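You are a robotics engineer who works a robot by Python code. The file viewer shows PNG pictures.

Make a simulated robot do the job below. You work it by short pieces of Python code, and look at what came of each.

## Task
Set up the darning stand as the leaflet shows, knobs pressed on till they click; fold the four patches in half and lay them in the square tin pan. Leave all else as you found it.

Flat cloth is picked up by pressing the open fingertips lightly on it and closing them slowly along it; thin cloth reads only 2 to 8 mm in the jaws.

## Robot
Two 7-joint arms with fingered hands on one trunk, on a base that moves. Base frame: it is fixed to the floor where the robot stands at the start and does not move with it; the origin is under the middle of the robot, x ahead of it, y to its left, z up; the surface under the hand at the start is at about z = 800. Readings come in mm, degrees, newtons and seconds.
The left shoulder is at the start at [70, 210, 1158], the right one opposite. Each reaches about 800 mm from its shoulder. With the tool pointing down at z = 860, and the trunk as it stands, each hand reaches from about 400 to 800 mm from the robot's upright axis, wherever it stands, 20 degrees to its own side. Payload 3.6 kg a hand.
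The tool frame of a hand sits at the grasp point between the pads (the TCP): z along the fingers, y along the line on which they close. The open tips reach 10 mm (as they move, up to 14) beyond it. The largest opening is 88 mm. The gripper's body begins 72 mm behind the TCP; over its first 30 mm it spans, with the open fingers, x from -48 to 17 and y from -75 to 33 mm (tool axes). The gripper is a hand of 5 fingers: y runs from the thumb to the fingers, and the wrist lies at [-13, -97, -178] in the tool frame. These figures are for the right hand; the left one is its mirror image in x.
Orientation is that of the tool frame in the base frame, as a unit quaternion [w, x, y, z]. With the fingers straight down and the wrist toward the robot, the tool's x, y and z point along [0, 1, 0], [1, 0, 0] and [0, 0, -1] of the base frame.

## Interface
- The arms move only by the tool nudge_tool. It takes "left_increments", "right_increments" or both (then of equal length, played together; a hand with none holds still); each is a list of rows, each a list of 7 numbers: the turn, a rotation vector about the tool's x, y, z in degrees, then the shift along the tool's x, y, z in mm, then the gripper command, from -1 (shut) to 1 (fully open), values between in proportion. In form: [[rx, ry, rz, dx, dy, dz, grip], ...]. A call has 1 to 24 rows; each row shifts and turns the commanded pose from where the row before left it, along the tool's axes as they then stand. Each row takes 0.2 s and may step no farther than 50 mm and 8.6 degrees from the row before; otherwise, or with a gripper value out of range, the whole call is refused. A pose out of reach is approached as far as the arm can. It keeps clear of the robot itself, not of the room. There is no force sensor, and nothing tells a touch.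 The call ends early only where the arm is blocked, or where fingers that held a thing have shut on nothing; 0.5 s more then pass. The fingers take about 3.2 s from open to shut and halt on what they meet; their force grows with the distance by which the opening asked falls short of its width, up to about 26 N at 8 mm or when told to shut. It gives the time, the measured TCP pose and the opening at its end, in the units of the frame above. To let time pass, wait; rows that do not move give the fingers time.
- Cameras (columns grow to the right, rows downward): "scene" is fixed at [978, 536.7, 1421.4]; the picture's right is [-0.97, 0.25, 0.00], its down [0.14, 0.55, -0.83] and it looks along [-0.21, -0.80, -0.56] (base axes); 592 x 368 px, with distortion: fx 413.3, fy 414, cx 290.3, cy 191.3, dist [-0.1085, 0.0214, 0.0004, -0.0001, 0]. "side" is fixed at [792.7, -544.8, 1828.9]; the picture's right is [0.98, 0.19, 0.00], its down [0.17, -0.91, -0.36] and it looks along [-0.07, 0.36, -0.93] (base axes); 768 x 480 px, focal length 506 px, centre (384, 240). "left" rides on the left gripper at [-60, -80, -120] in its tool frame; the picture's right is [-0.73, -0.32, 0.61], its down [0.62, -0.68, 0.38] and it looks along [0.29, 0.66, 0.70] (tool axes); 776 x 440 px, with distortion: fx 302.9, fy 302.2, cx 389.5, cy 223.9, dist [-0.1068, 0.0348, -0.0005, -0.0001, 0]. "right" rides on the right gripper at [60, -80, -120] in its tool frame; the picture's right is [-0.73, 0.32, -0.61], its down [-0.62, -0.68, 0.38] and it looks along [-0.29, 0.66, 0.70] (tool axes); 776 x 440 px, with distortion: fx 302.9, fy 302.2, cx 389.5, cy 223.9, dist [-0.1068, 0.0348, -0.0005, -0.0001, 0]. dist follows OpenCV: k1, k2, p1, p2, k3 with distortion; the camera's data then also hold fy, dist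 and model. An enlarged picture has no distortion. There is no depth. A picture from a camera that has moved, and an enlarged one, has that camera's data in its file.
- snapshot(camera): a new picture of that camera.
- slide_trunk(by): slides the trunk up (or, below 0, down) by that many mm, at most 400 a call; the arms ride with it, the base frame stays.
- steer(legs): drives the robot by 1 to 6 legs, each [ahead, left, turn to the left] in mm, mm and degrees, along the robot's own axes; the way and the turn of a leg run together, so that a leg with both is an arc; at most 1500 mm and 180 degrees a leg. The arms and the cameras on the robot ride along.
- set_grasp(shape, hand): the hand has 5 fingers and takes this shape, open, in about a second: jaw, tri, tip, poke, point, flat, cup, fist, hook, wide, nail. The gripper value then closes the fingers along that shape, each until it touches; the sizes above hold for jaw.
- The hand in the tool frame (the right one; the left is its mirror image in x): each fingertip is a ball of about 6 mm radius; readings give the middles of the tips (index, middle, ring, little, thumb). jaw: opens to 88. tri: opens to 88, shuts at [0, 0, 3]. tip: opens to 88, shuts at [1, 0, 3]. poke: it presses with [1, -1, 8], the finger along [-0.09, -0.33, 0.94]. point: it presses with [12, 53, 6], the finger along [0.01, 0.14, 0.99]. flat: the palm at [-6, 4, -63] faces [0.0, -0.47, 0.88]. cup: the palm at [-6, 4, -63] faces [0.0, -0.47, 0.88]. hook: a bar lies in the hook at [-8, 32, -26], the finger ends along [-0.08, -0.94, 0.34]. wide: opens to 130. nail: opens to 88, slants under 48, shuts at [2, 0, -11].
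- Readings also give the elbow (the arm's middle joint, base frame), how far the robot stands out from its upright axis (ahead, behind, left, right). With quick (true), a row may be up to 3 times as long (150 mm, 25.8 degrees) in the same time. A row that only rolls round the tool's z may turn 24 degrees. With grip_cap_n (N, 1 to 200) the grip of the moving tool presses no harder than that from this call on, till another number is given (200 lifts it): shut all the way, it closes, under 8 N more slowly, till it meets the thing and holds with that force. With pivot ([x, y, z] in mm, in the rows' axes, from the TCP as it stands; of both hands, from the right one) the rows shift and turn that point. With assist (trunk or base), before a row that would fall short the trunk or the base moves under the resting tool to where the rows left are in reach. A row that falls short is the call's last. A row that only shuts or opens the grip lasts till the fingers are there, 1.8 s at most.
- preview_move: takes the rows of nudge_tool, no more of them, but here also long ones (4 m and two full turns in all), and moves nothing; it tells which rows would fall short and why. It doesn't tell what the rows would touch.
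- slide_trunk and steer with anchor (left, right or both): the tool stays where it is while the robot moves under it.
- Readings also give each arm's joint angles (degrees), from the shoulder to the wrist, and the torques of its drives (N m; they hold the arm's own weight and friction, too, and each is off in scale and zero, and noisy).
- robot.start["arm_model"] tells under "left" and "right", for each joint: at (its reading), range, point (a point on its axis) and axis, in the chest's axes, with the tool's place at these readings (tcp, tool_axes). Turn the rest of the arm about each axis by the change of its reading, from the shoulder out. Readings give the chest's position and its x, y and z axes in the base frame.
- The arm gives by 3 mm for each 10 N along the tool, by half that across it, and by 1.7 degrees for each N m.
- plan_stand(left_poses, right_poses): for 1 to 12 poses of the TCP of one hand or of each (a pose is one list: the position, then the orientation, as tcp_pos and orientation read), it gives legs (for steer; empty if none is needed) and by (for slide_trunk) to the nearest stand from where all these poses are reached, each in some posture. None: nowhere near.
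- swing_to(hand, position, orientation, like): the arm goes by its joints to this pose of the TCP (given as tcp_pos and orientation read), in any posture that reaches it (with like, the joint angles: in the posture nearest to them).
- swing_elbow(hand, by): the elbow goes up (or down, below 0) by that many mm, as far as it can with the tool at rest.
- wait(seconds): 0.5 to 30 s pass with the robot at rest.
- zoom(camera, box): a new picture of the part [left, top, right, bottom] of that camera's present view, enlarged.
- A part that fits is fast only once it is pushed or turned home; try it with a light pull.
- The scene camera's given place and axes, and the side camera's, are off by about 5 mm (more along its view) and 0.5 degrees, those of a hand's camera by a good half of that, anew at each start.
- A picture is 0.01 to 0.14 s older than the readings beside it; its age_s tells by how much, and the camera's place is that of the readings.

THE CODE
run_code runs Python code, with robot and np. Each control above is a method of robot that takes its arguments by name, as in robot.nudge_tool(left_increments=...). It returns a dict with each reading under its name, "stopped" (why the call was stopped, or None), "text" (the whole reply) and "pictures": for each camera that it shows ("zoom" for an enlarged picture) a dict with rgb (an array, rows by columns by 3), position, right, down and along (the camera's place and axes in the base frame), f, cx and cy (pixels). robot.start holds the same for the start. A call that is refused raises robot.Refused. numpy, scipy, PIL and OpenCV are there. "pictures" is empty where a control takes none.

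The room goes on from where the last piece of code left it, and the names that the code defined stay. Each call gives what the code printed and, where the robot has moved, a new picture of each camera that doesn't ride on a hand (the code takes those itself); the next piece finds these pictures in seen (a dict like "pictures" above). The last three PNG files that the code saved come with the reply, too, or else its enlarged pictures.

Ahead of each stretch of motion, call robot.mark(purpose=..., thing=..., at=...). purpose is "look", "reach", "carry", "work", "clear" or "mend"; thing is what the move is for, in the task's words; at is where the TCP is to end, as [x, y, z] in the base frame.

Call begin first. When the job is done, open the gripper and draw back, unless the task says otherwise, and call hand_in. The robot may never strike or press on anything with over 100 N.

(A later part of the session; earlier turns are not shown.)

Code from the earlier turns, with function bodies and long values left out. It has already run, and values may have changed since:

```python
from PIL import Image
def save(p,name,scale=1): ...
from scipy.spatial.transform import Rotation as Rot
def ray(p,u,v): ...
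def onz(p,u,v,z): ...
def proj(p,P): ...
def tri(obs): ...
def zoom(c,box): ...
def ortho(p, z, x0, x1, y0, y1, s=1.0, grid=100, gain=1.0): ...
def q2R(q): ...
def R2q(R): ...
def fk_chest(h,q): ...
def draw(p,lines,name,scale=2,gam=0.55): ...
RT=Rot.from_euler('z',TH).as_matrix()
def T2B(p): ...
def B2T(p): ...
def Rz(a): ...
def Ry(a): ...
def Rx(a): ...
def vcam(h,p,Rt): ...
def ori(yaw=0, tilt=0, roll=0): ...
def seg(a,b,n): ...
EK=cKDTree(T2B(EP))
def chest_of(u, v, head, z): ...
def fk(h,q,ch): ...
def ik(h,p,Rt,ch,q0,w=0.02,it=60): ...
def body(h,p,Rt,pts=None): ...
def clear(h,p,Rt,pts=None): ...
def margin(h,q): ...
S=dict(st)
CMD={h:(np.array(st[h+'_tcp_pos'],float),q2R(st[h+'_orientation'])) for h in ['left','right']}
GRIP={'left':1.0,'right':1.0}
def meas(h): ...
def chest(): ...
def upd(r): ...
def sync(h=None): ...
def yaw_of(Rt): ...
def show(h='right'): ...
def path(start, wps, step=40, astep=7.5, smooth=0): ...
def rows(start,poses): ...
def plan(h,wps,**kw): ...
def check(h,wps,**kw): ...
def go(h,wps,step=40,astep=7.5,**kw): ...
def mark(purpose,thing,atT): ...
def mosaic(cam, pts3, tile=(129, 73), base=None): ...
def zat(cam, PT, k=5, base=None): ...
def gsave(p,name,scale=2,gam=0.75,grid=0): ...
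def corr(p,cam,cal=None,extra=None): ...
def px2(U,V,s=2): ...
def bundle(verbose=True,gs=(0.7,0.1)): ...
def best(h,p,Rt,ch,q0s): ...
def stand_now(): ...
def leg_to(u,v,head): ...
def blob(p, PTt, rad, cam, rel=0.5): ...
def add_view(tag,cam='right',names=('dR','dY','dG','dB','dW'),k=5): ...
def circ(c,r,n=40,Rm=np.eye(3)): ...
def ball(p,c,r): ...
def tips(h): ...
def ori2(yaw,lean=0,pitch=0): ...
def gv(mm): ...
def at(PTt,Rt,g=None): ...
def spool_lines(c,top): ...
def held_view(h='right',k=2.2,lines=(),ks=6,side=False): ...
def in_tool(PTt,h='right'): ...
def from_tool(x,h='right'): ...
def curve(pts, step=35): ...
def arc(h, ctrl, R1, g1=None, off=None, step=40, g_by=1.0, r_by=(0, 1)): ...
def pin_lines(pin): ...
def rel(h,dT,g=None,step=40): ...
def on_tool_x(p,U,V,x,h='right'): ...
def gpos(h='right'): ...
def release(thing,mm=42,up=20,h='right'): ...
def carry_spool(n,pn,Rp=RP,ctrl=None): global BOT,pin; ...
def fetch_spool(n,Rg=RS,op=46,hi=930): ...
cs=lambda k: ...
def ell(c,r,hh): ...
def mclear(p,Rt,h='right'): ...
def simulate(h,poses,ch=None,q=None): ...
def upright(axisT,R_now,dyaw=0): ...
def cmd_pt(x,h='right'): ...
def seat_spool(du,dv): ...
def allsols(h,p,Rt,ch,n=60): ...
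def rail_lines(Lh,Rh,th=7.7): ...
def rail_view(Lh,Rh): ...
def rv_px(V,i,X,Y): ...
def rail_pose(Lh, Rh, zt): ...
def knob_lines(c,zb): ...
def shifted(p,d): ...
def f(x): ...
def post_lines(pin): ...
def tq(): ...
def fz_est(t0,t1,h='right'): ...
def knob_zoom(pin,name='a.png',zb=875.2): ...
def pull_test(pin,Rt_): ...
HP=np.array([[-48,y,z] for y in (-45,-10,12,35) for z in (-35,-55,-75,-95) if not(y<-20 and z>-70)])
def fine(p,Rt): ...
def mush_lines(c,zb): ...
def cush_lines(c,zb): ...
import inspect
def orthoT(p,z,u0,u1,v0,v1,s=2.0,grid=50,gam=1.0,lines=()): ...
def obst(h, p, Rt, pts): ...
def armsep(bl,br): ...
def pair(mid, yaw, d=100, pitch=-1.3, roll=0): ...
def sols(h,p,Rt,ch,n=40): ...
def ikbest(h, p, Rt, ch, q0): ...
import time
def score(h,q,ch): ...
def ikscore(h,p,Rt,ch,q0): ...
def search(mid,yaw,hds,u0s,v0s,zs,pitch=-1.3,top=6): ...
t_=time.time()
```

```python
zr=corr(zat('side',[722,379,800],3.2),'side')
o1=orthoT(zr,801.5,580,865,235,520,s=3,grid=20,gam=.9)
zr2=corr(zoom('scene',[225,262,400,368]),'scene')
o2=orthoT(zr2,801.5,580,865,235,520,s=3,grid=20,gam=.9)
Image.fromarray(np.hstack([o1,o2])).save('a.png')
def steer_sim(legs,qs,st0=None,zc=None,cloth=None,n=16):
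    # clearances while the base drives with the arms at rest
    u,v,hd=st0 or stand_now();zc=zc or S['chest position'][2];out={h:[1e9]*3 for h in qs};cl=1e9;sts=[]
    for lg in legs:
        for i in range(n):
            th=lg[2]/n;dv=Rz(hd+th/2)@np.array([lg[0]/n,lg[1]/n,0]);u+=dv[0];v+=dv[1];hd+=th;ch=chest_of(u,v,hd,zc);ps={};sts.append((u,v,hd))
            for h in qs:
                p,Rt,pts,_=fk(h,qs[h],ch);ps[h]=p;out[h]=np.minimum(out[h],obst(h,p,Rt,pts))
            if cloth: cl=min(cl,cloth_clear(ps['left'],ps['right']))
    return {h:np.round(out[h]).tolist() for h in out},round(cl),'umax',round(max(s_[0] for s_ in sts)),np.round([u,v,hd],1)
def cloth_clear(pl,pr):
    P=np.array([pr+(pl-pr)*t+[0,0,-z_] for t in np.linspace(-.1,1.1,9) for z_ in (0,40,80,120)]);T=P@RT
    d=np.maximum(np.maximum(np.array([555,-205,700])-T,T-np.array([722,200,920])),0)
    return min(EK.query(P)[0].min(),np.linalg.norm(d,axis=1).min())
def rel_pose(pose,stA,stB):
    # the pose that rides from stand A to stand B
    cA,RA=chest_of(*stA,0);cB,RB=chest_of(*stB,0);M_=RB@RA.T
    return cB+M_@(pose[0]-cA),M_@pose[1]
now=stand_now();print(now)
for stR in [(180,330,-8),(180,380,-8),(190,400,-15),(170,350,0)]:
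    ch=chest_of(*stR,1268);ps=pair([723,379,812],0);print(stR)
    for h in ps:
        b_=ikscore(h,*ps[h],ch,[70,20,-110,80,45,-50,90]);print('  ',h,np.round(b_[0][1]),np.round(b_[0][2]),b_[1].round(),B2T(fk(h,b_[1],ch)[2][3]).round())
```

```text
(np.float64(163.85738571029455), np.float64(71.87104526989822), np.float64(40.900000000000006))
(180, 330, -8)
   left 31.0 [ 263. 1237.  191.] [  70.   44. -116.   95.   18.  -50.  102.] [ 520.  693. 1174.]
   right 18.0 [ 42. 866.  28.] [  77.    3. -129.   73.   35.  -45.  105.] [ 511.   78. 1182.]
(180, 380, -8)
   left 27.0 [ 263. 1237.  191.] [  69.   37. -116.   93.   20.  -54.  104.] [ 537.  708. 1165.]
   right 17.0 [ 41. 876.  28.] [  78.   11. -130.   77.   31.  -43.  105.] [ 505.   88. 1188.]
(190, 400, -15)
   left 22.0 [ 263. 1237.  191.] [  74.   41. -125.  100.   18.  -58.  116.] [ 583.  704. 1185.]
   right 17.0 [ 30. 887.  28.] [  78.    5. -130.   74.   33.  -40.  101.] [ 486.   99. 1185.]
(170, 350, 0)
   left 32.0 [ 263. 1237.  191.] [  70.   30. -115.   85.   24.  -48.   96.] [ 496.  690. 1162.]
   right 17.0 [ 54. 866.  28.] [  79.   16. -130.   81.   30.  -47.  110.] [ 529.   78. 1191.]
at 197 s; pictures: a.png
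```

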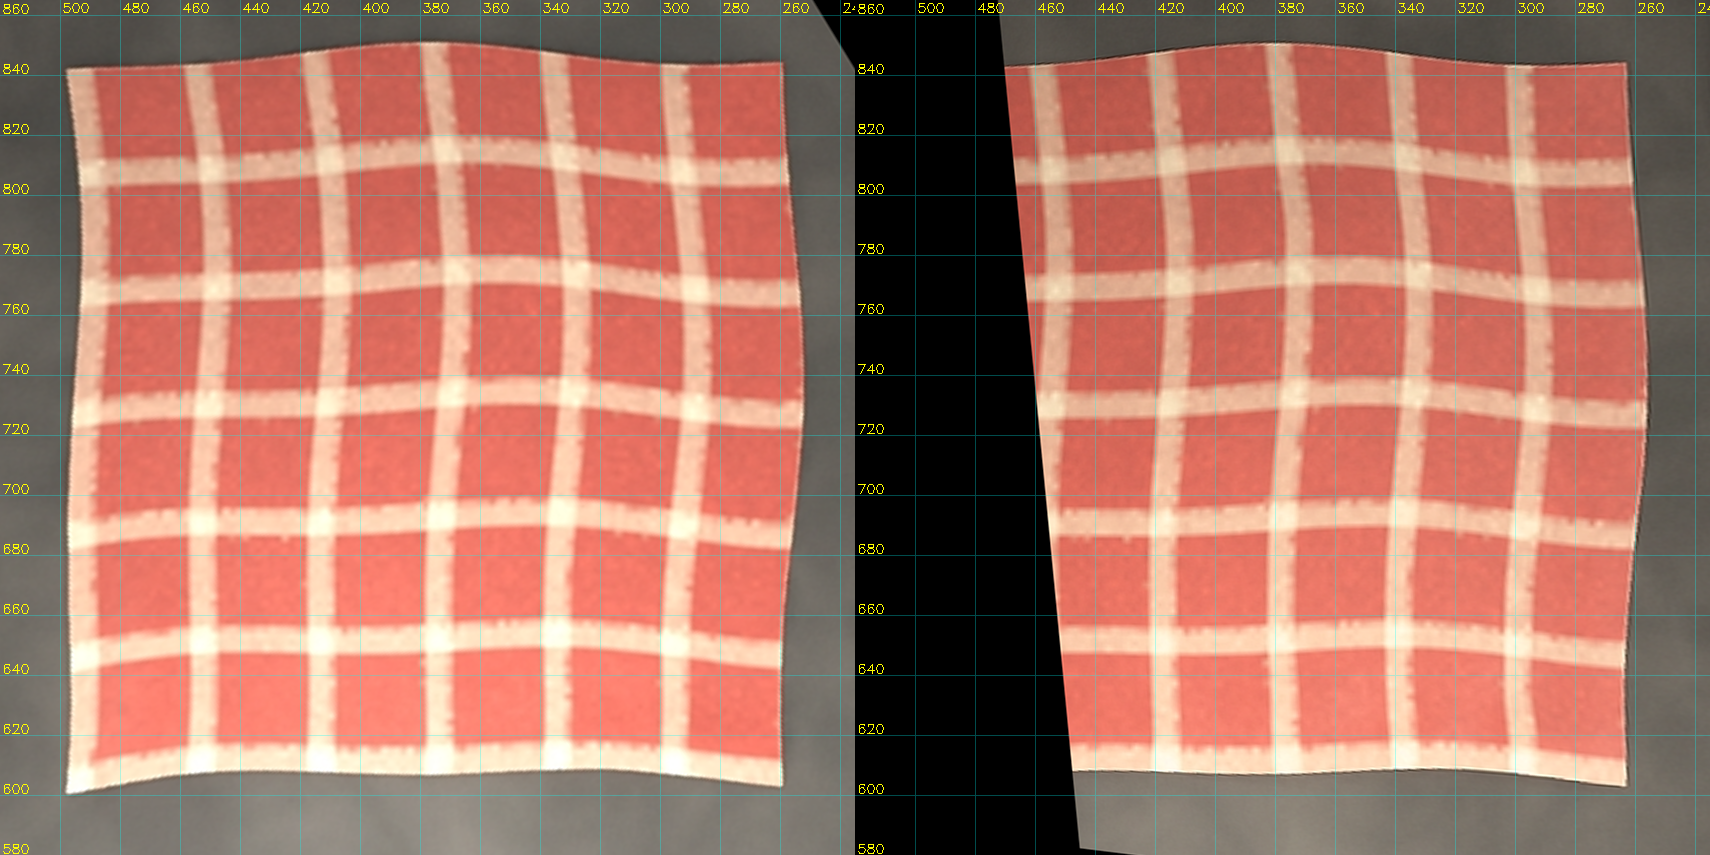

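```python
def pad2(A,B):
    n=max(len(A),len(B));return A+[A[-1]]*(n-len(A)),B+[B[-1]]*(n-len(B))
def go2(PL,PR,**kw):
    # PL, PR: one (pos,R,grip) per row
    PL,PR=pad2(list(PL),list(PR))
    for i in range(0,len(PL),24):
        cl,cr=PL[i:i+24],PR[i:i+24]
        r=upd(robot.nudge_tool(left_increments=rows(CMD['left'],cl),right_increments=rows(CMD['right'],cr),**kw))
        for h,c_ in (('left',cl),('right',cr)): CMD[h]=c_[-1][:2];GRIP[h]=c_[-1][2]
        if r.get('stopped'): print(r['text']);break
    show('left');show('right');return r
def sim2(PL,PR,ch=None,qs=None,preview=True,cloth=False):
    PL,PR=pad2(list(PL),list(PR));own=ch is None;ch=ch or chest();qs=dict(qs or {h:np.array(S[h+'_joint angles'],float) for h in ('left','right')})
    o={h:np.full(4,1e9) for h in qs};er=0;sep=1e9;cl=1e9
    for a_,b_ in zip(PL,PR):
        bd={}
        for h,x in (('left',a_),('right',b_)):
            qs[h],e=ik(h,x[0],x[1],ch,qs[h]);er=max(er,e);pts=fk(h,qs[h],ch)[2]
            o[h]=np.minimum(o[h],[margin(h,qs[h]),*obst(h,x[0],x[1],pts)]);bd[h]=body(h,x[0],x[1],pts)
        sep=min(sep,armsep(bd['left'],bd['right']))
        if cloth: cl=min(cl,cloth_clear(a_[0],b_[0]))
    print(len(PL),'rows err',round(er,3),'sep',round(sep),'cloth',round(cl) if cloth else '')
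    for h in qs: print('  ',h,'margin,easel,wall,stand',o[h].round(),'q',qs[h].round(),'elbow',B2T(fk(h,qs[h],ch)[2][3]).round())
    if own and preview and len(PL)<=24:
        print(robot.preview_move(left_increments=rows(CMD['left'],PL),right_increments=rows(CMD['right'],PR))['text'][:400])
    return qs
stR=(175,350,-3);now=stand_now()
hovR=pair([724.3,375.5,960],0,d=98)
pre={h:rel_pose(hovR[h],stR,now) for h in hovR}
for h in pre: print(h,B2T(pre[h][0]))
PR=plan('right',arc('right',[[600,70,920],[602,80,960],[612,140,985]],ori2(95,0,-1.3),g1=gv(60),r_by=(.4,1)))
PL=[(CMD['left'][0],CMD['left'][1],1)]
qs=sim2(PL,PR)
ch=chest()
for q0 in ([79,16,-130,81,30,-47,110],[85,20,-128,85,30,-50,110],[90,20,-125,85,35,-55,110]):
    qt,e=ik('right',*pre['right'],ch,q0);print(qt.round(),e,B2T(fk('right',qt,ch)[2][3]).round())
    oo=[]
    for t in np.linspace(0,1,9):
        qq=qs['right']*(1-t)+qt*t;p_,R_,pts,_=fk('right',qq,ch);oo.append((B2T(p_).round().astype(int).tolist(),round(obst('right',p_,R_,pts)[0]),round(obst('right',p_,R_,pts)[2])))
    print(oo)
    print(steer_sim([leg_to(*stR)],{'right':qt}))
```

```text
left [474.  541.7 960. ]
right [609.9 400.5 960. ]
6 rows err 0.0 sep 304 cloth 
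   left margin,easel,wall,stand [  14.  282. 1064.  383.] q [ 125.   26. -113.   98.   84.  -67.   73.] elbow [ 188.  519. 1422.]
   right margin,easel,wall,stand [  5.  53. 528. -30.] q [ 36.  84. -56. 129. -98.  40. 167.] elbow [ 587. -240. 1232.]
every row is in reach
left fingertips at the last pose, as now bent (base frame): [[732.0, 278.0, 1210.0], [728.0, 292.0, 1209.0], [723.0, 305.0, 1212.0], [717.0, 316.0, 1228.0], [637.0, 248.0, 1212.0]]
right fingertips at the last pose, as now bent (base frame): [[626.0, -48.0, 983.0], [639.0, -52.0, 983.0], [640.0, -99.0, 1032.0], [650.0, -102.0, 1038.0], [612.0, -125.0, 981.0]]
[  99.   20. -126.   99.   47.  -54.  101.] 5.29729268860191e-05 [ 631.   92. 1296.]
[([612, 140, 985], 67, 49), ([570, 215, 1009], 59, 64), ([548, 280, 1041], 58, 95), ([540, 338, 1063], 60, 144), ([542, 387, 1066], 66, 148), ([547, 424, 1046], 73, 152), ([557, 441, 1012], 72, 164), ([578, 433, 977], 83, 173), ([610, 401, 960], 100, 161)]
({'right': [100.0, 754.0, 71.0]}, 1000000000, 'umax', 175, array([175., 350.,  -3.]))
[  98.   20. -125.   99.   46.  -55.  101.] 4.6397094925097435e-06 [ 631.   91. 1294.]
[([612, 140, 985], 67, 49), ([571, 215, 1009], 59, 65), ([549, 280, 1041], 58, 95), ([542, 338, 1064], 60, 144), ([544, 387, 1066], 67, 148), ([550, 423, 1046], 74, 152), ([560, 440, 1012], 73, 164), ([579, 433, 978], 83, 173), ([610, 401, 960], 99, 161)]
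({'right': [100.0, 754.0, 71.0]}, 1000000000, 'umax', 175, array([175., 350.,  -3.]))
[  98.   20. -124.   99.   46.  -55.  100.] 2.4394041252479044e-06 [ 633.   89. 1290.]
[([612, 140, 985], 67, 49), ([572, 215, 1009], 59, 65), ([550, 280, 1042], 59, 95), ([545, 337, 1064], 61, 144), ([548, 386, 1067], 67, 148), ([554, 423, 1047], 75, 152), ([564, 440, 1013], 74, 164), ([582, 433, 979], 83, 173), ([610, 401, 960], 99, 161)]
({'right': [100.0, 754.0, 71.0]}, 1000000000, 'umax', 175, array([175., 350.,  -3.]))
at 197 s; pictures: scene, side
```

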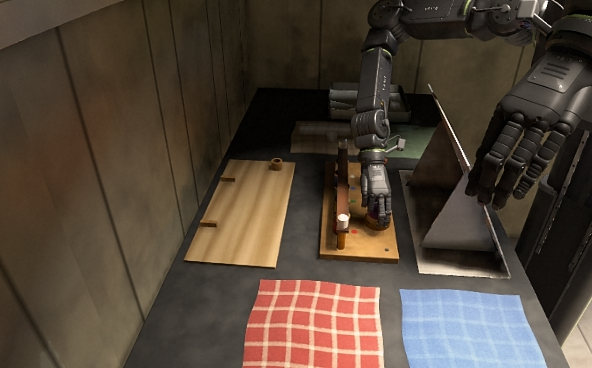

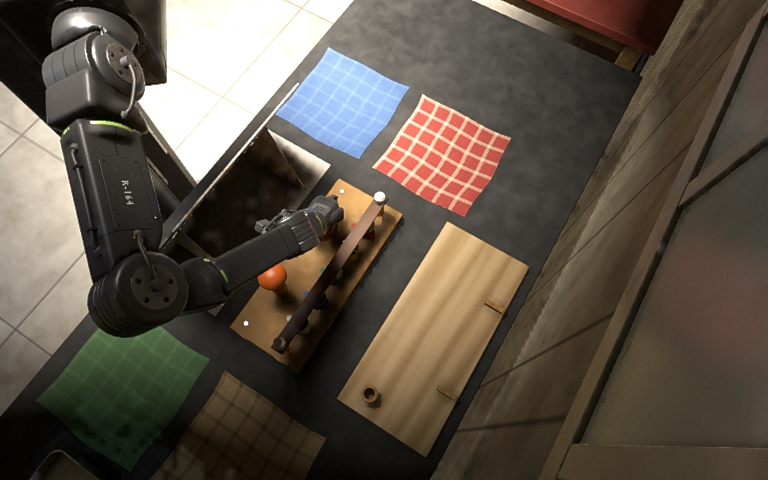

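```python
hovW=pair([724.3,375.5,970],0,d=98);hovW['left']=(hovW['left'][0]+T2B([0,60,10]),hovW['left'][1])
pre={h:rel_pose(hovW[h],stR,now) for h in hovW}
PR=plan('right',arc('right',[[600,70,920],[605,75,965],[655,140,995]],ori2(97,0,-1.3),g1=gv(60),r_by=(.4,1),step=30))
PL=plan('left',arc('left',[B2T(pre['left'][0])],pre['left'][1],g1=gv(60),step=40))
qs=sim2(PL,PR)
qt,e=ik('right',*pre['right'],ch,[92,22,-120,95,42,-56,98]);print(qt.round(),e)
bl=body('left',*fk('left',qs['left'],ch)[:3]);oo=[]
for t in np.linspace(0,1,9):
    qq=qs['right']*(1-t)+qt*t;p_,R_,pts,_=fk('right',qq,ch);oo.append((B2T(p_).round().astype(int).tolist(),round(obst('right',p_,R_,pts)[0]),round(armsep(bl,body('right',p_,R_,pts)))))
print(oo)
q2={'left':qs['left'],'right':qt};print(steer_sim([leg_to(*stR)],q2))
dn=pair([724.3,375.5,812],0,d=98)
A_={h:path((*hovW[h],0),[(*dn[h],0,40,5)]) for h in dn}
_=sim2(A_['left'],A_['right'],chest_of(*stR,1268),q2)
```

```text
9 rows err 0.0 sep 304 cloth 
   left margin,easel,wall,stand [  16.  240. 1064.  336.] q [ 105.   47. -131.  111.   43.  -50.   92.] elbow [ 108.  580. 1309.]
   right margin,easel,wall,stand [ 18.  58. 528. -30.] q [ 38.  82. -54. 120. -86.  45. 153.] elbow [ 593. -232. 1227.]
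every row is in reach
left fingertips at the last pose, as now bent (base frame): [[658.0, 409.0, 980.0], [653.0, 422.0, 979.0], [647.0, 435.0, 982.0], [640.0, 446.0, 998.0], [564.0, 375.0, 978.0]]
right fingertips at the last pose, as now bent (base frame): [[665.0, -63.0, 993.0], [678.0, -67.0, 993.0], [681.0, -114.0, 1042.0], [691.0, -116.0, 1048.0], [654.0, -140.0, 991.0]]
[  95.   23. -119.  100.   46.  -58.   96.] 2.5021568009488802e-05
[([655, 140, 995], 113, 304), ([618, 222, 1021], 100, 256), ([598, 291, 1055], 92, 200), ([591, 349, 1079], 89, 174), ([591, 396, 1083], 93, 165), ([591, 431, 1064], 101, 148), ([592, 446, 1031], 94, 123), ([597, 436, 994], 97, 92), ([610, 401, 970], 104, 80)]
({'left': [253.0, 1085.0, 299.0], 'right': [104.0, 754.0, 77.0]}, 1000000000, 'umax', 175, array([175., 350.,  -3.]))
5 rows err 0.0 sep 20 cloth 
   left margin,easel,wall,stand [  16.  257. 1232.  186.] q [  78.   29. -128.   88.   24.  -47.  109.] elbow [ 529.  672. 1193.]
   right margin,easel,wall,stand [ 23.  44. 822.  27.] q [  75.   15. -124.   79.   29.  -48.  104.] elbow [ 517.   68. 1176.]
at 197 s; pictures: scene, side
```

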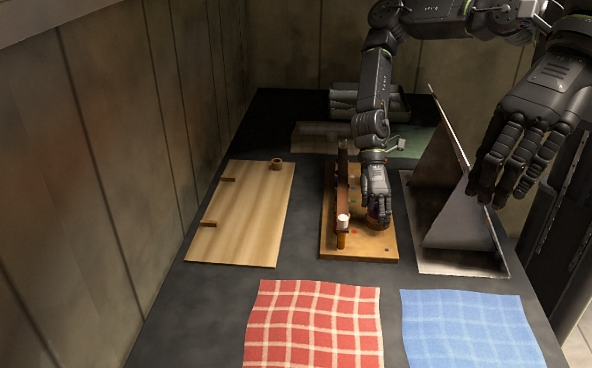

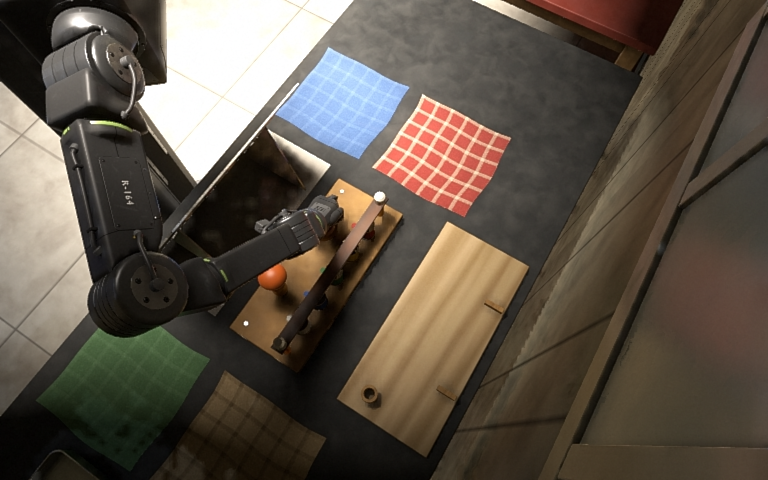

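```python
mark('clear','pincushion',[655,140,995])
upd(robot.set_grasp(shape='tri',hand='left'));GRIP['left']=1
PL=plan('left',arc('left',[B2T(pre['left'][0])],pre['left'][1],g1=gv(60),step=40))
go2(PL,PR)
zs=corr(zat('scene',[620,0,850],3.5),'scene');draw(zs,[],'a.png',gam=.7,scale=2)
print(S['left_fingertips'],S['right_fingertips'])
```

```text
left t 200.8 tcpT [431.1 585.4 979.8] err [-1.3  0.5 -0.2] rot [-0.3 -0.  -0.3] gap 61.2 q [ 100.   51. -124.  112.   42.  -53.   87.] elbT [  91.7  583.6 1287. ]
right t 200.8 tcpT [655.5 139.7 994.6] err [ 0.5 -0.3 -0.4] rot [-0.  -0.1  0. ] gap 61.9 q [ 38.  82. -53. 121. -87.  44. 153.] elbT [ 591.7 -234.1 1228. ]
[[-7.4, 35.9, 4.2], [6.8, 35.3, 3.1], [21.0, -6.1, -47.2], [30.7, -6.2, -51.9], [-0.2, -35.9, 3.2]] [[7.3, 36.2, 2.6], [-6.9, 36.2, 2.7], [-20.6, -6.0, -46.9], [-30.1, -7.4, -51.8], [0.2, -36.6, 3.2]]
at 201 s; pictures: scene, side, a.png
```

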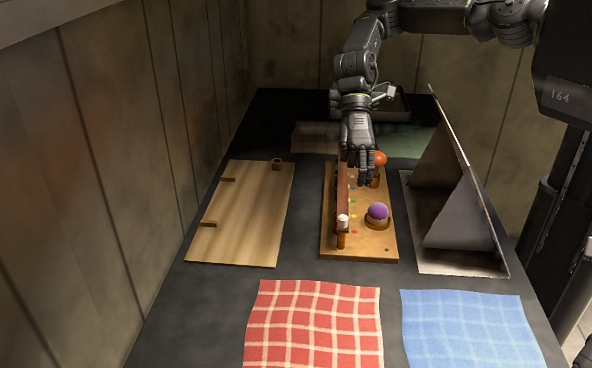

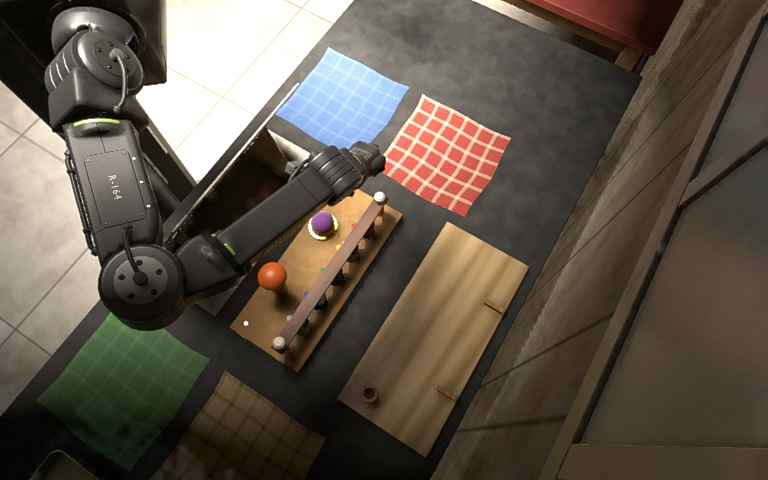

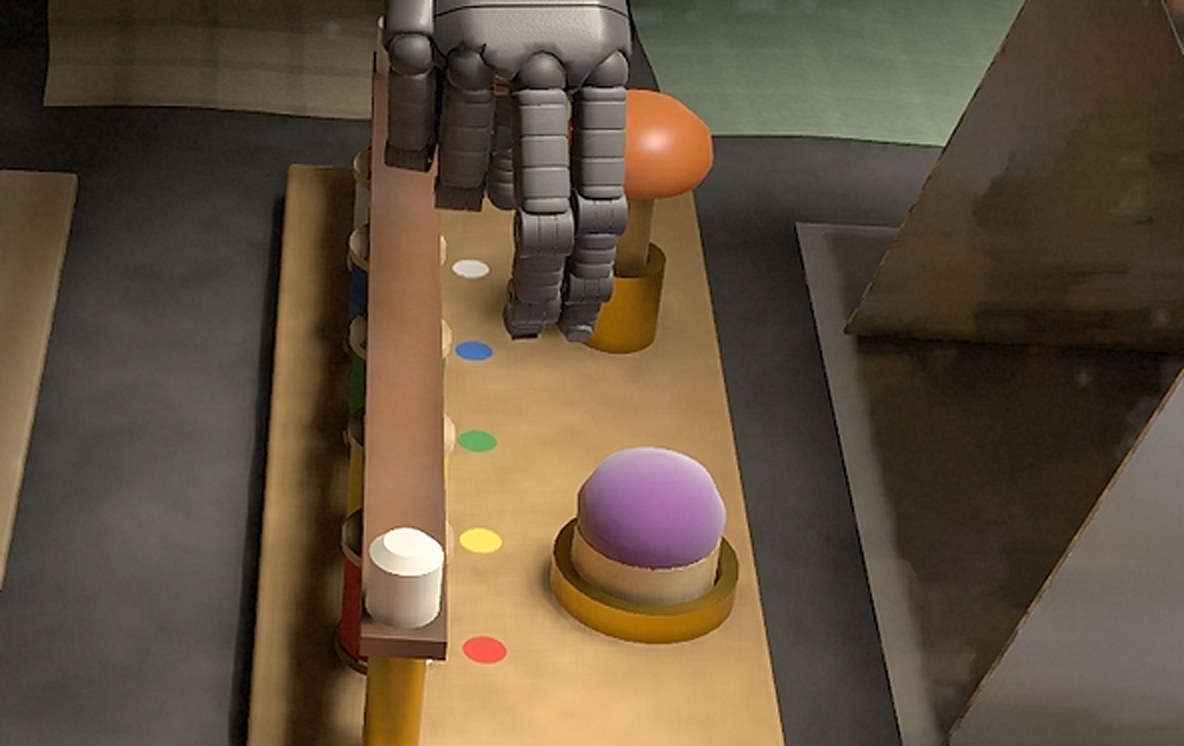

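```python
mark('reach','red patch',[724.3,277.5,812])
r=upd(robot.swing_to(hand='right',position=[float(x) for x in pre['right'][0]],orientation=[float(x) for x in R2q(pre['right'][1])],like=[float(x) for x in qt]))
sync('right');show('right')
q2={h:np.array(S[h+'_joint angles'],float) for h in ('left','right')}
chk=steer_sim([leg_to(*stR)],q2);print(chk)
def drive(legs):
    r=upd(robot.steer(legs=legs));upd(robot.wait(seconds=0.5));sync();print('stand',np.round(stand_now(),1),'chest z',S['chest position'][2]);return r
if chk[0]['right'][0]>50 and not r.get('stopped'):
    drive([leg_to(*stR)]);show('left');show('right')
```

```text
right t 204.2 tcpT [609.8 400.8 969.9] err [0. 0. 0.] rot [0. 0. 0.] gap 61.9 q [  96.   23. -121.  101.   46.  -58.   97.] elbT [ 637.3   79.5 1287. ]
({'left': [255.0, 1085.0, 303.0], 'right': [104.0, 754.0, 76.0]}, 1000000000, 'umax', 175, array([175., 350.,  -3.]))
stand [175.9 352.3  -2.5] chest z 1268.4
left t 207.6 tcpT [721.  541.4 980.3] err [0. 0. 0.] rot [0. 0. 0.] gap 61.2 q [ 100.   51. -124.  112.   42.  -53.   87.] elbT [ 472.6  772.2 1289. ]
right t 207.6 tcpT [723.9 283.2 970. ] err [0. 0. 0.] rot [0. 0. 0.] gap 61.9 q [  96.   23. -121.  101.   46.  -58.   97.] elbT [ 523.2   30.8 1287. ]
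at 208 s; pictures: scene, side
```

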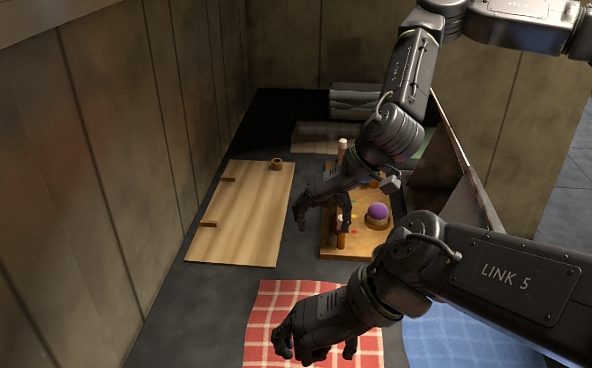

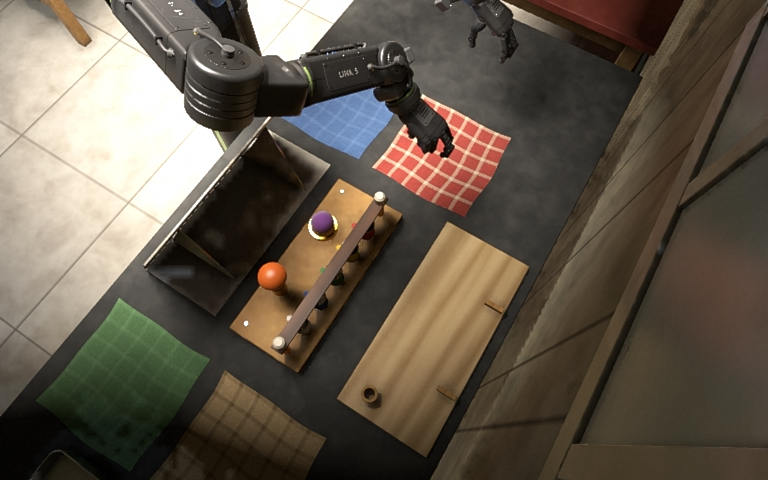

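```python
z6=corr(zoom('side',[0,0,256,160]),'side');draw(z6,[],'a.png',scale=1.5,gam=.9)
sd=corr(seen['side'],'side');print(B2T(onz(sd,87,43,0)))
z3=corr(zoom('side',[0,270,340,480]),'side');z4=corr(zoom('scene',[280,70,440,170]),'scene')
Image.fromarray(np.hstack([orthoT(z3,799.5,290,870,-560,-250,s=2,grid=20,gam=.55),orthoT(z4,799.5,290,870,-560,-250,s=2,grid=20,gam=.55)])).save('b.png')
dn=pair([724.3,375.5,826],0,d=98)
def line2(tg,n,g=None):
    out={}
    for h in tg:
        p0,Ra=CMD[h];rv=Rot.from_matrix(Ra.T@tg[h][1]).as_rotvec();g0=GRIP[h];g1=g0 if g is None else g
        x=np.arange(1,n+1)/n;e=0.45*x+0.55*(3*x*x-2*x**3)
        out[h]=[(p0+(tg[h][0]-p0)*t,Ra@Rot.from_rotvec(rv*t).as_matrix(),g0+(g1-g0)*t) for t in e]
    return out['left'],out['right']
PL,PR=line2(dn,6);_=sim2(PL,PR)
```

```text
[-1117.    509.6     0. ]
6 rows err 0.0 sep 20 cloth 
   left margin,easel,wall,stand [  23.  254. 1232.  187.] q [  76.   31. -122.   91.   24.  -50.  104.] elbow [ 522.  688. 1188.]
   right margin,easel,wall,stand [ 22.  54. 824.  27.] q [  78.   16. -125.   83.   30.  -49.  105.] elbow [ 524.   64. 1189.]
every row is in reach
left fingertips at the last pose, as now bent (base frame): [[876.0, 165.0, 823.0], [881.0, 179.0, 824.0], [845.0, 207.0, 873.0], [848.0, 217.0, 878.0], [811.0, 198.0, 822.0]]
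right fingertips at the last pose, as now bent (base frame): [[811.0, -3.0, 824.0], [807.0, -17.0, 824.0], [762.0, -15.0, 872.0], [758.0, -23.0, 877.0], [742.0, 16.0, 822.0]]
at 208 s; pictures: scene, side, a.png, b.png
```

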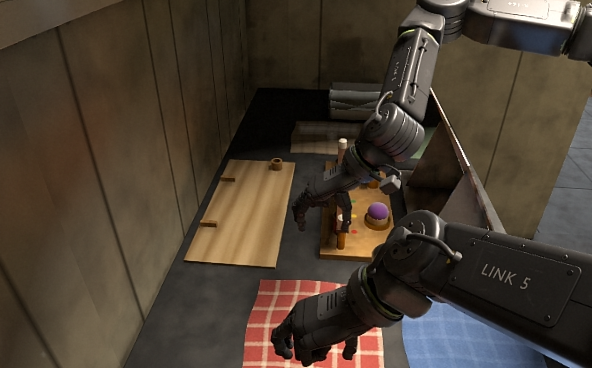

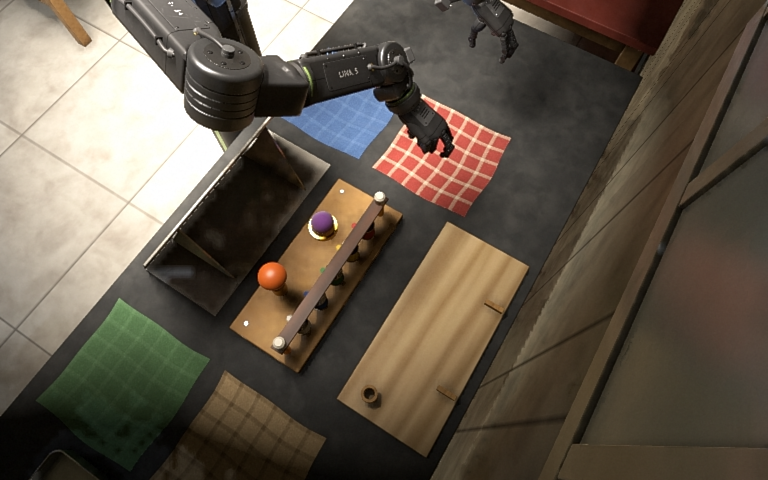

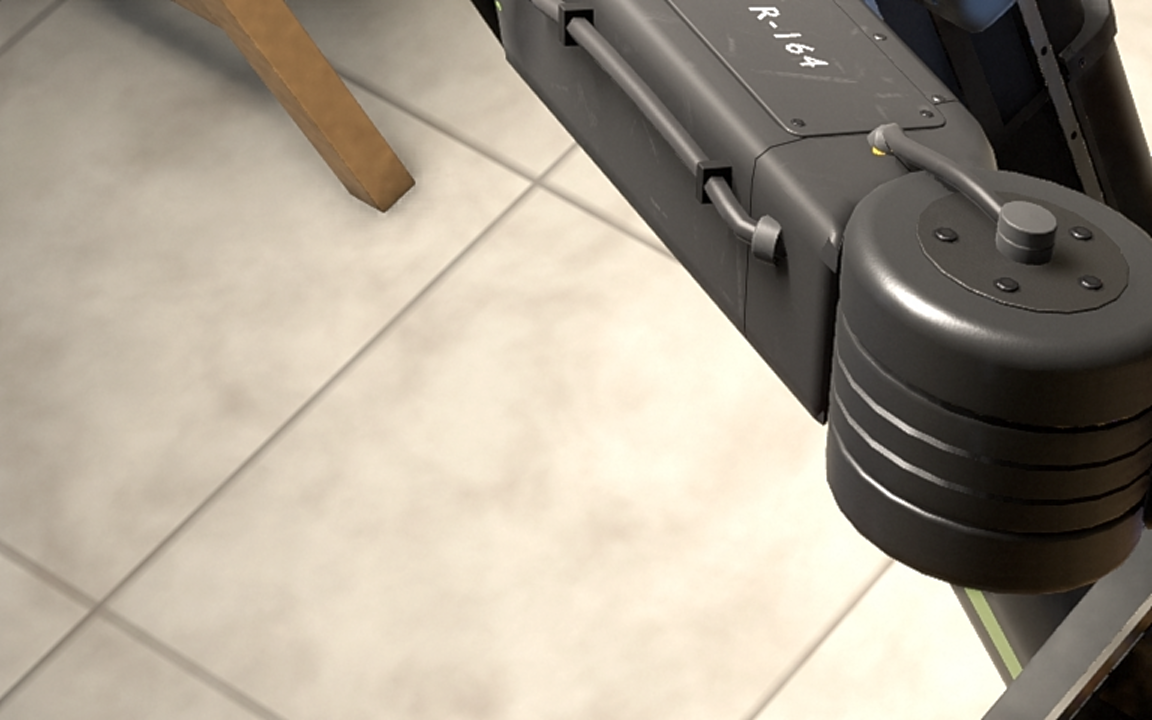

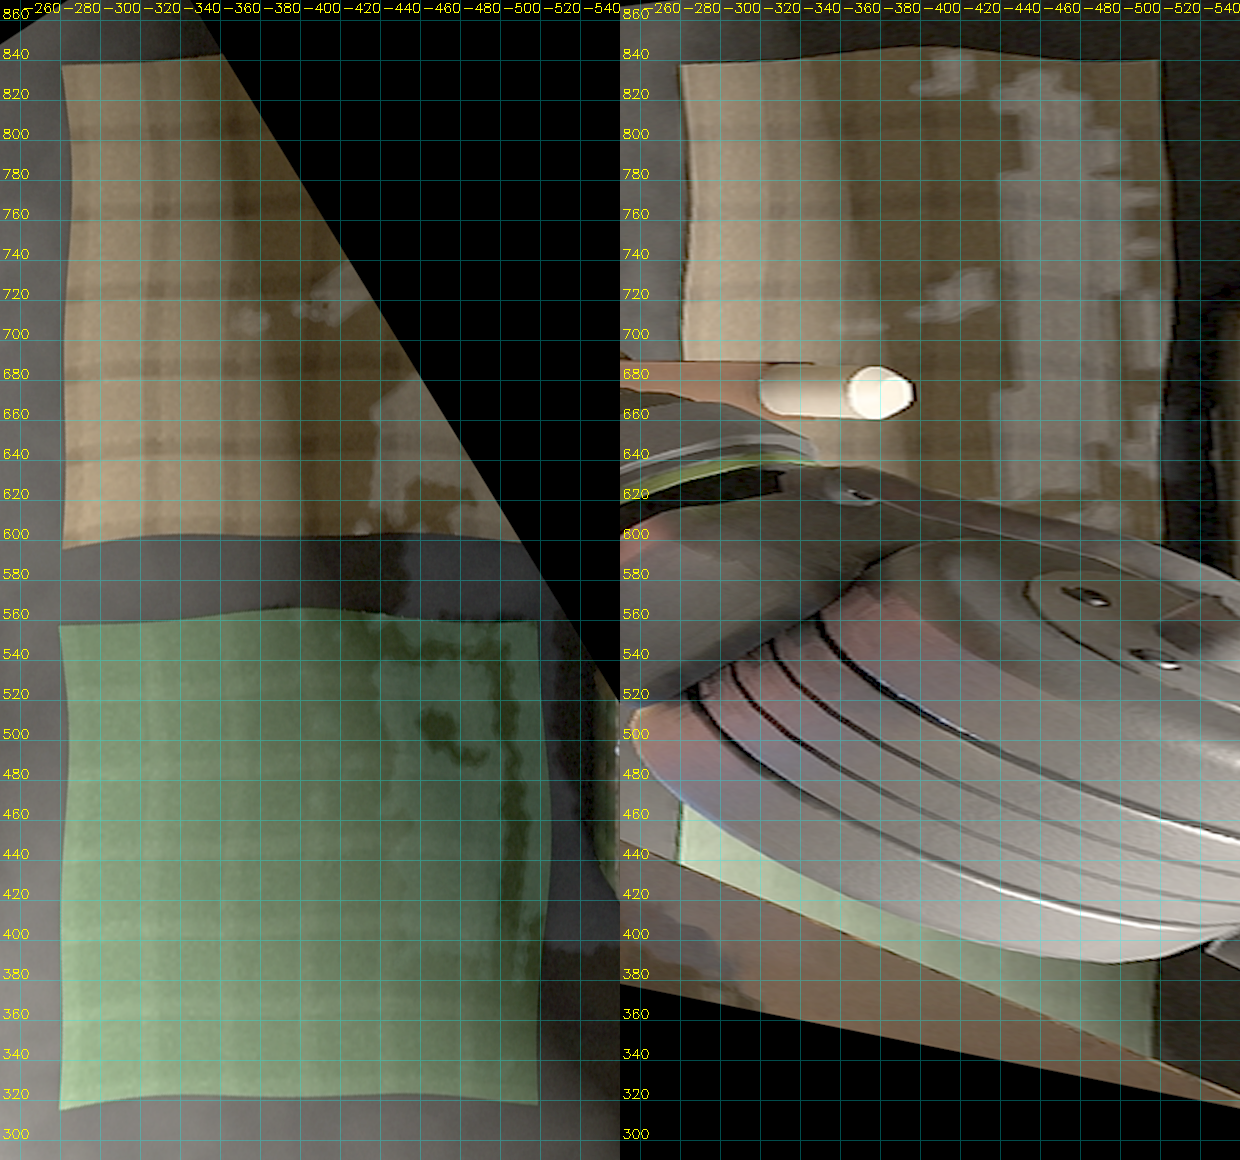

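```python
dn=pair([724.3,375.5,822],0,d=98)
PL,PR=line2(dn,6);go2(PL,PR)
def hands(name='a.png',k=1.0,gam=.8,lines=()):
    ims=[]
    for h in ('left','right'):
        pc=corr(robot.snapshot(camera=h)['pictures'][h],h) if k==1 else corr(zat(h,B2T(meas(h)[0]),k),h)
        draw(pc,list(lines),'_t.png',scale=1,gam=gam);ims.append(np.array(Image.open('_t.png')));HP[h]=pc
    import os;os.remove('_t.png')
    Image.fromarray(np.hstack(ims)).save(name)
HP={}
hands('a.png',lines=[T2B([724.3,254.5,800])[None]*np.array([[1],[0]])+T2B([724.3,496.5,800])[None]*np.array([[0],[1]])])
zz=corr(zat('side',[724,375,820],3.5),'side');draw(zz,[],'b.png',scale=1.5,gam=.9)
TQ0={h:np.array(S[h+'_joint torques']) for h in ('left','right')}
print(S['left_fingertips'],S['right_fingertips'])
```

```text
left t 209.3 tcpT [724.2 473.  821.9] err [-0.1 -0.5 -0.1] rot [-0.2  0.   0.1] gap 61.2 q [  76.   31. -122.   90.   24.  -49.  104.] elbT [ 520.1  686.4 1187. ]
right t 209.3 tcpT [724.1 277.  821.4] err [-0.2 -0.5 -0.6] rot [ 0.1 -0.  -0.1] gap 61.9 q [  77.   16. -125.   83.   29.  -50.  105.] elbT [ 521.9   62.4 1186. ]
[[-7.4, 35.9, 4.2], [6.8, 35.3, 3.1], [21.0, -6.1, -47.2], [30.7, -6.2, -51.9], [-0.2, -35.9, 3.2]] [[6.9, 35.7, 2.4], [-6.9, 36.2, 2.7], [-20.6, -6.0, -46.9], [-30.1, -7.4, -51.8], [0.2, -36.6, 3.2]]
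at 209 s; pictures: scene, side, a.png, b.png
```

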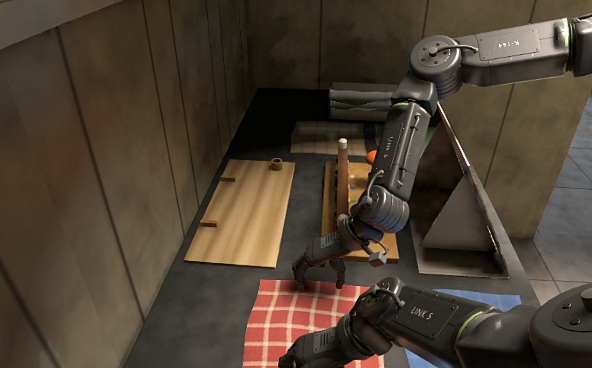

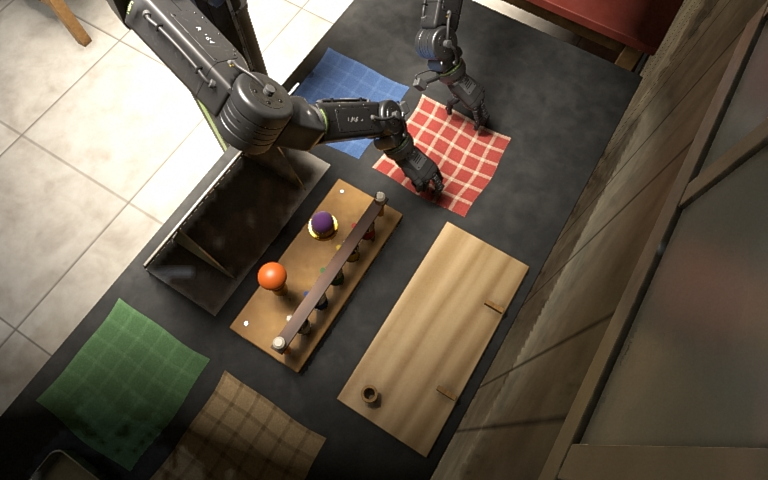

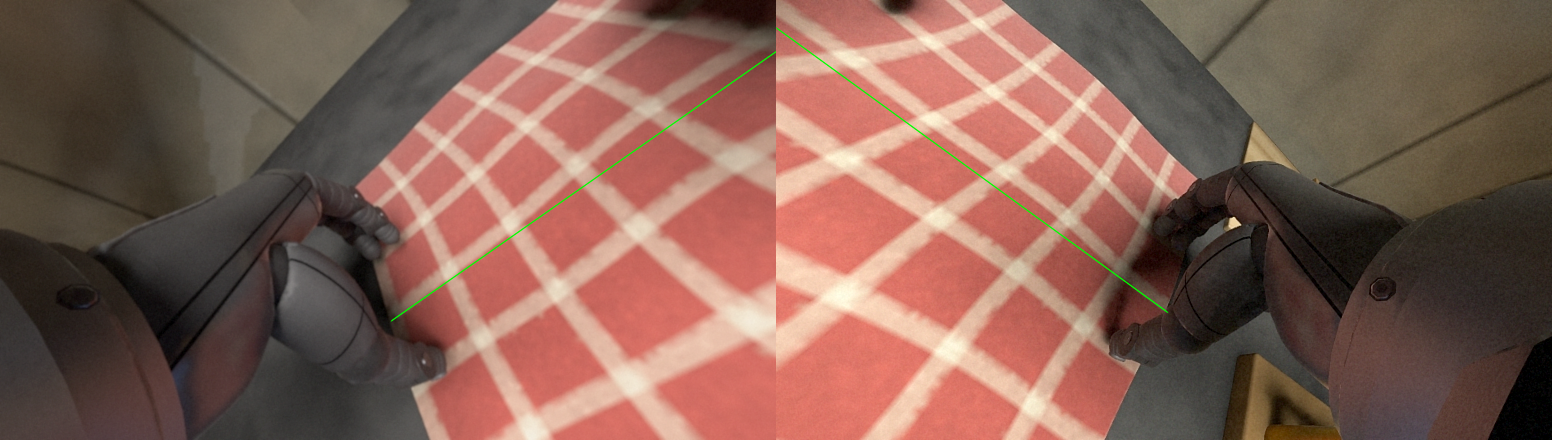

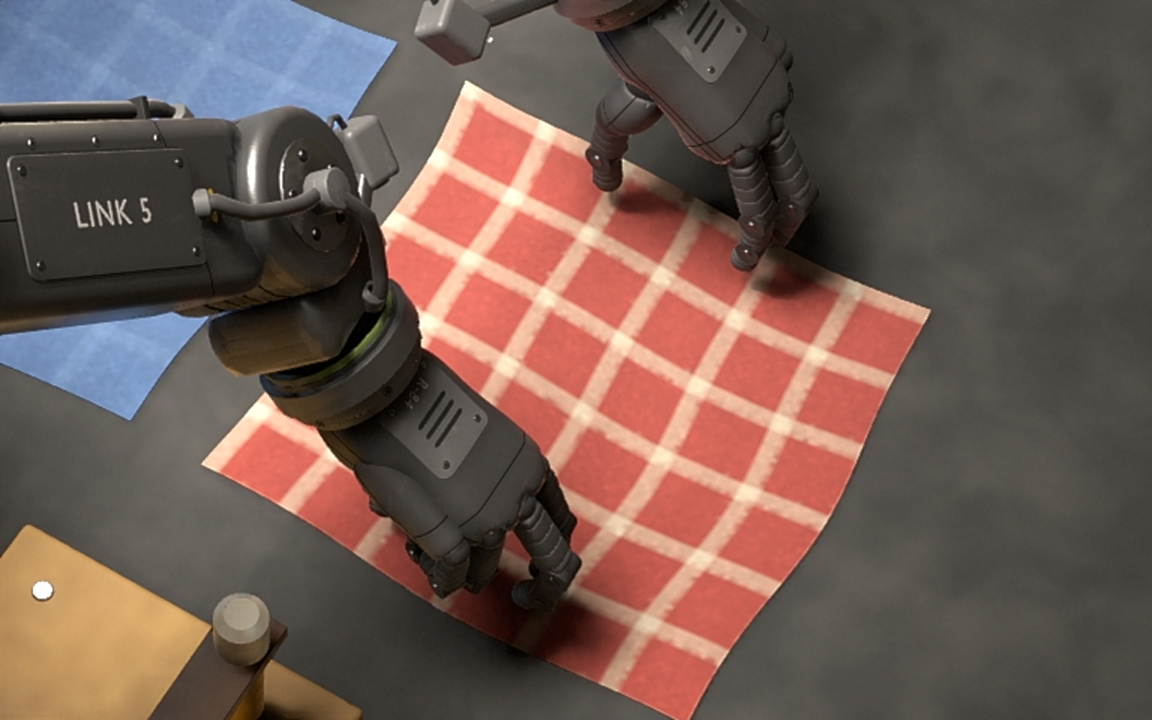

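```python
def forces():
    return {h:fz_est(TQ0[h],np.array(S[h+'_joint torques']),h).round(1).tolist() for h in TQ0}
dn=pair([724.3,375.5,811.5],0,d=98)
PL,PR=line2(dn,3);go2(PL,PR);print(forces())
print(S['left_fingertips'],S['right_fingertips'])
hands('a.png',k=2)
zz=corr(zat('scene',[724,277,815],6),'scene');draw(zz,[],'b.png',scale=1.5,gam=.7)
```

```text
left t 211.1 tcpT [723.6 472.5 811.9] err [-0.7 -1.   0.4] rot [-0.2  0.   0.2] gap 61.2 q [  74.   31. -122.   89.   22.  -49.  105.] elbT [ 519.3  682.9 1180. ]
right t 211.1 tcpT [724.5 277.5 811.8] err [0.2 0.  0.3] rot [ 0.1 -0.2 -0.1] gap 61.9 q [  76.   16. -125.   81.   28.  -49.  106.] elbT [ 519.5   65.8 1179. ]
{'left': [0.5, 0.1, 0.2], 'right': [2.5, 1.6, -3.1]}
[[-7.4, 35.9, 4.2], [6.8, 35.3, 3.1], [21.0, -6.1, -47.2], [30.7, -6.2, -51.9], [-0.2, -35.9, 3.2]] [[6.9, 35.7, 2.4], [-6.9, 36.2, 2.7], [-20.6, -6.0, -46.9], [-30.1, -7.4, -51.8], [0.2, -36.6, 3.2]]
at 211 s; pictures: scene, side, a.png, b.png
```

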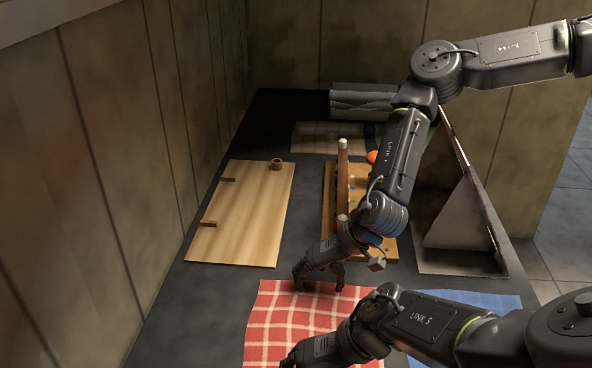

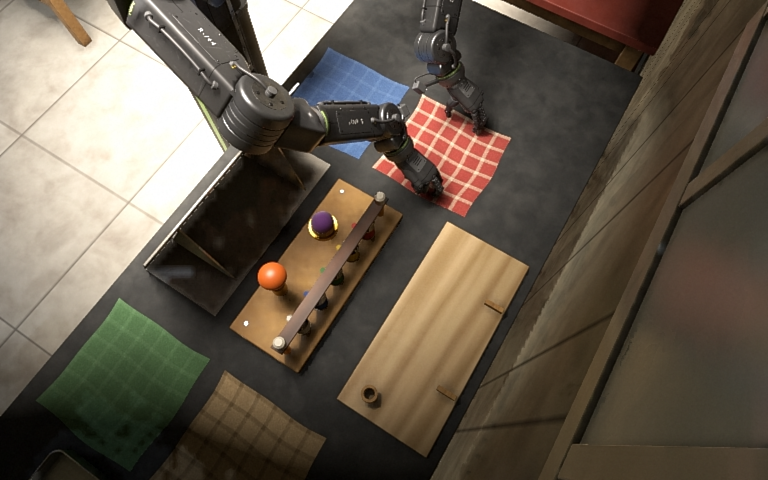

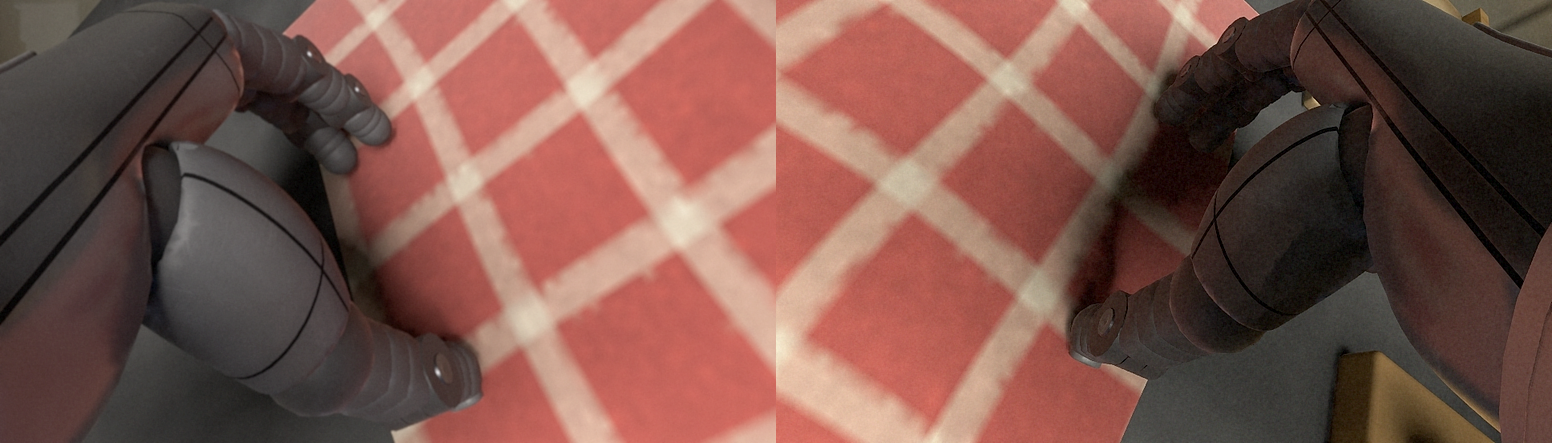

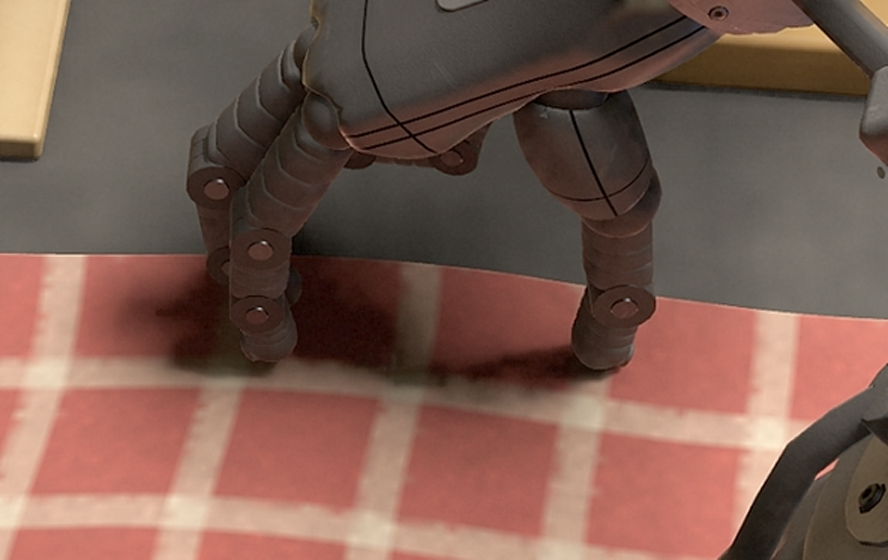

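```python
tr=tips('right');tl=tips('left');print(B2T(tr[0]),B2T(tr[4]))
ls=[]
for t_ in (tr[0],tr[1],tr[4],tl[0],tl[1],tl[4]):
    ls+=[(ball(zz,t_,6),(0,255,0))] if 'p' in inspect.signature(ball).parameters else []
    ls+=[(np.array([t_[0],t_[1],799.5])[None],(255,255,0))]
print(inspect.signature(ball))
zz=corr(zoom('scene',[285,272,350,300]),'scene')
def ringv(p,c,r):
    d=c-np.asarray(p['position']);d/=np.linalg.norm(d);a_=np.cross(d,[0,0,1]);a_/=np.linalg.norm(a_);b_=np.cross(d,a_);t=np.linspace(0,2*np.pi,30)[:,None]
    return c+r*(np.cos(t)*a_+np.sin(t)*b_)
def tiplines(p,hs=('left','right'),z=799.5):
    L_=[]
    for h in hs:
        for t_ in tips(h)[[0,1,4]]: L_+=[(ringv(p,t_,6),(0,255,0)),(np.array([[t_[0],t_[1],z]]),(255,255,0))]
    return L_
draw(zz,tiplines(zz),'a.png',scale=2,gam=.6)
zz=corr(zat('side',[724,473,810],6),'side');draw(zz,tiplines(zz),'b.png',scale=1.5,gam=.6)
zz=corr(zat('right',[724,277,805],3),'right');draw(zz,tiplines(zz),'c.png',scale=1.5,gam=.5)
```

```text
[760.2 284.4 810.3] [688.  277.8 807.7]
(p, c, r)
at 211 s; pictures: a.png, b.png, c.png
```

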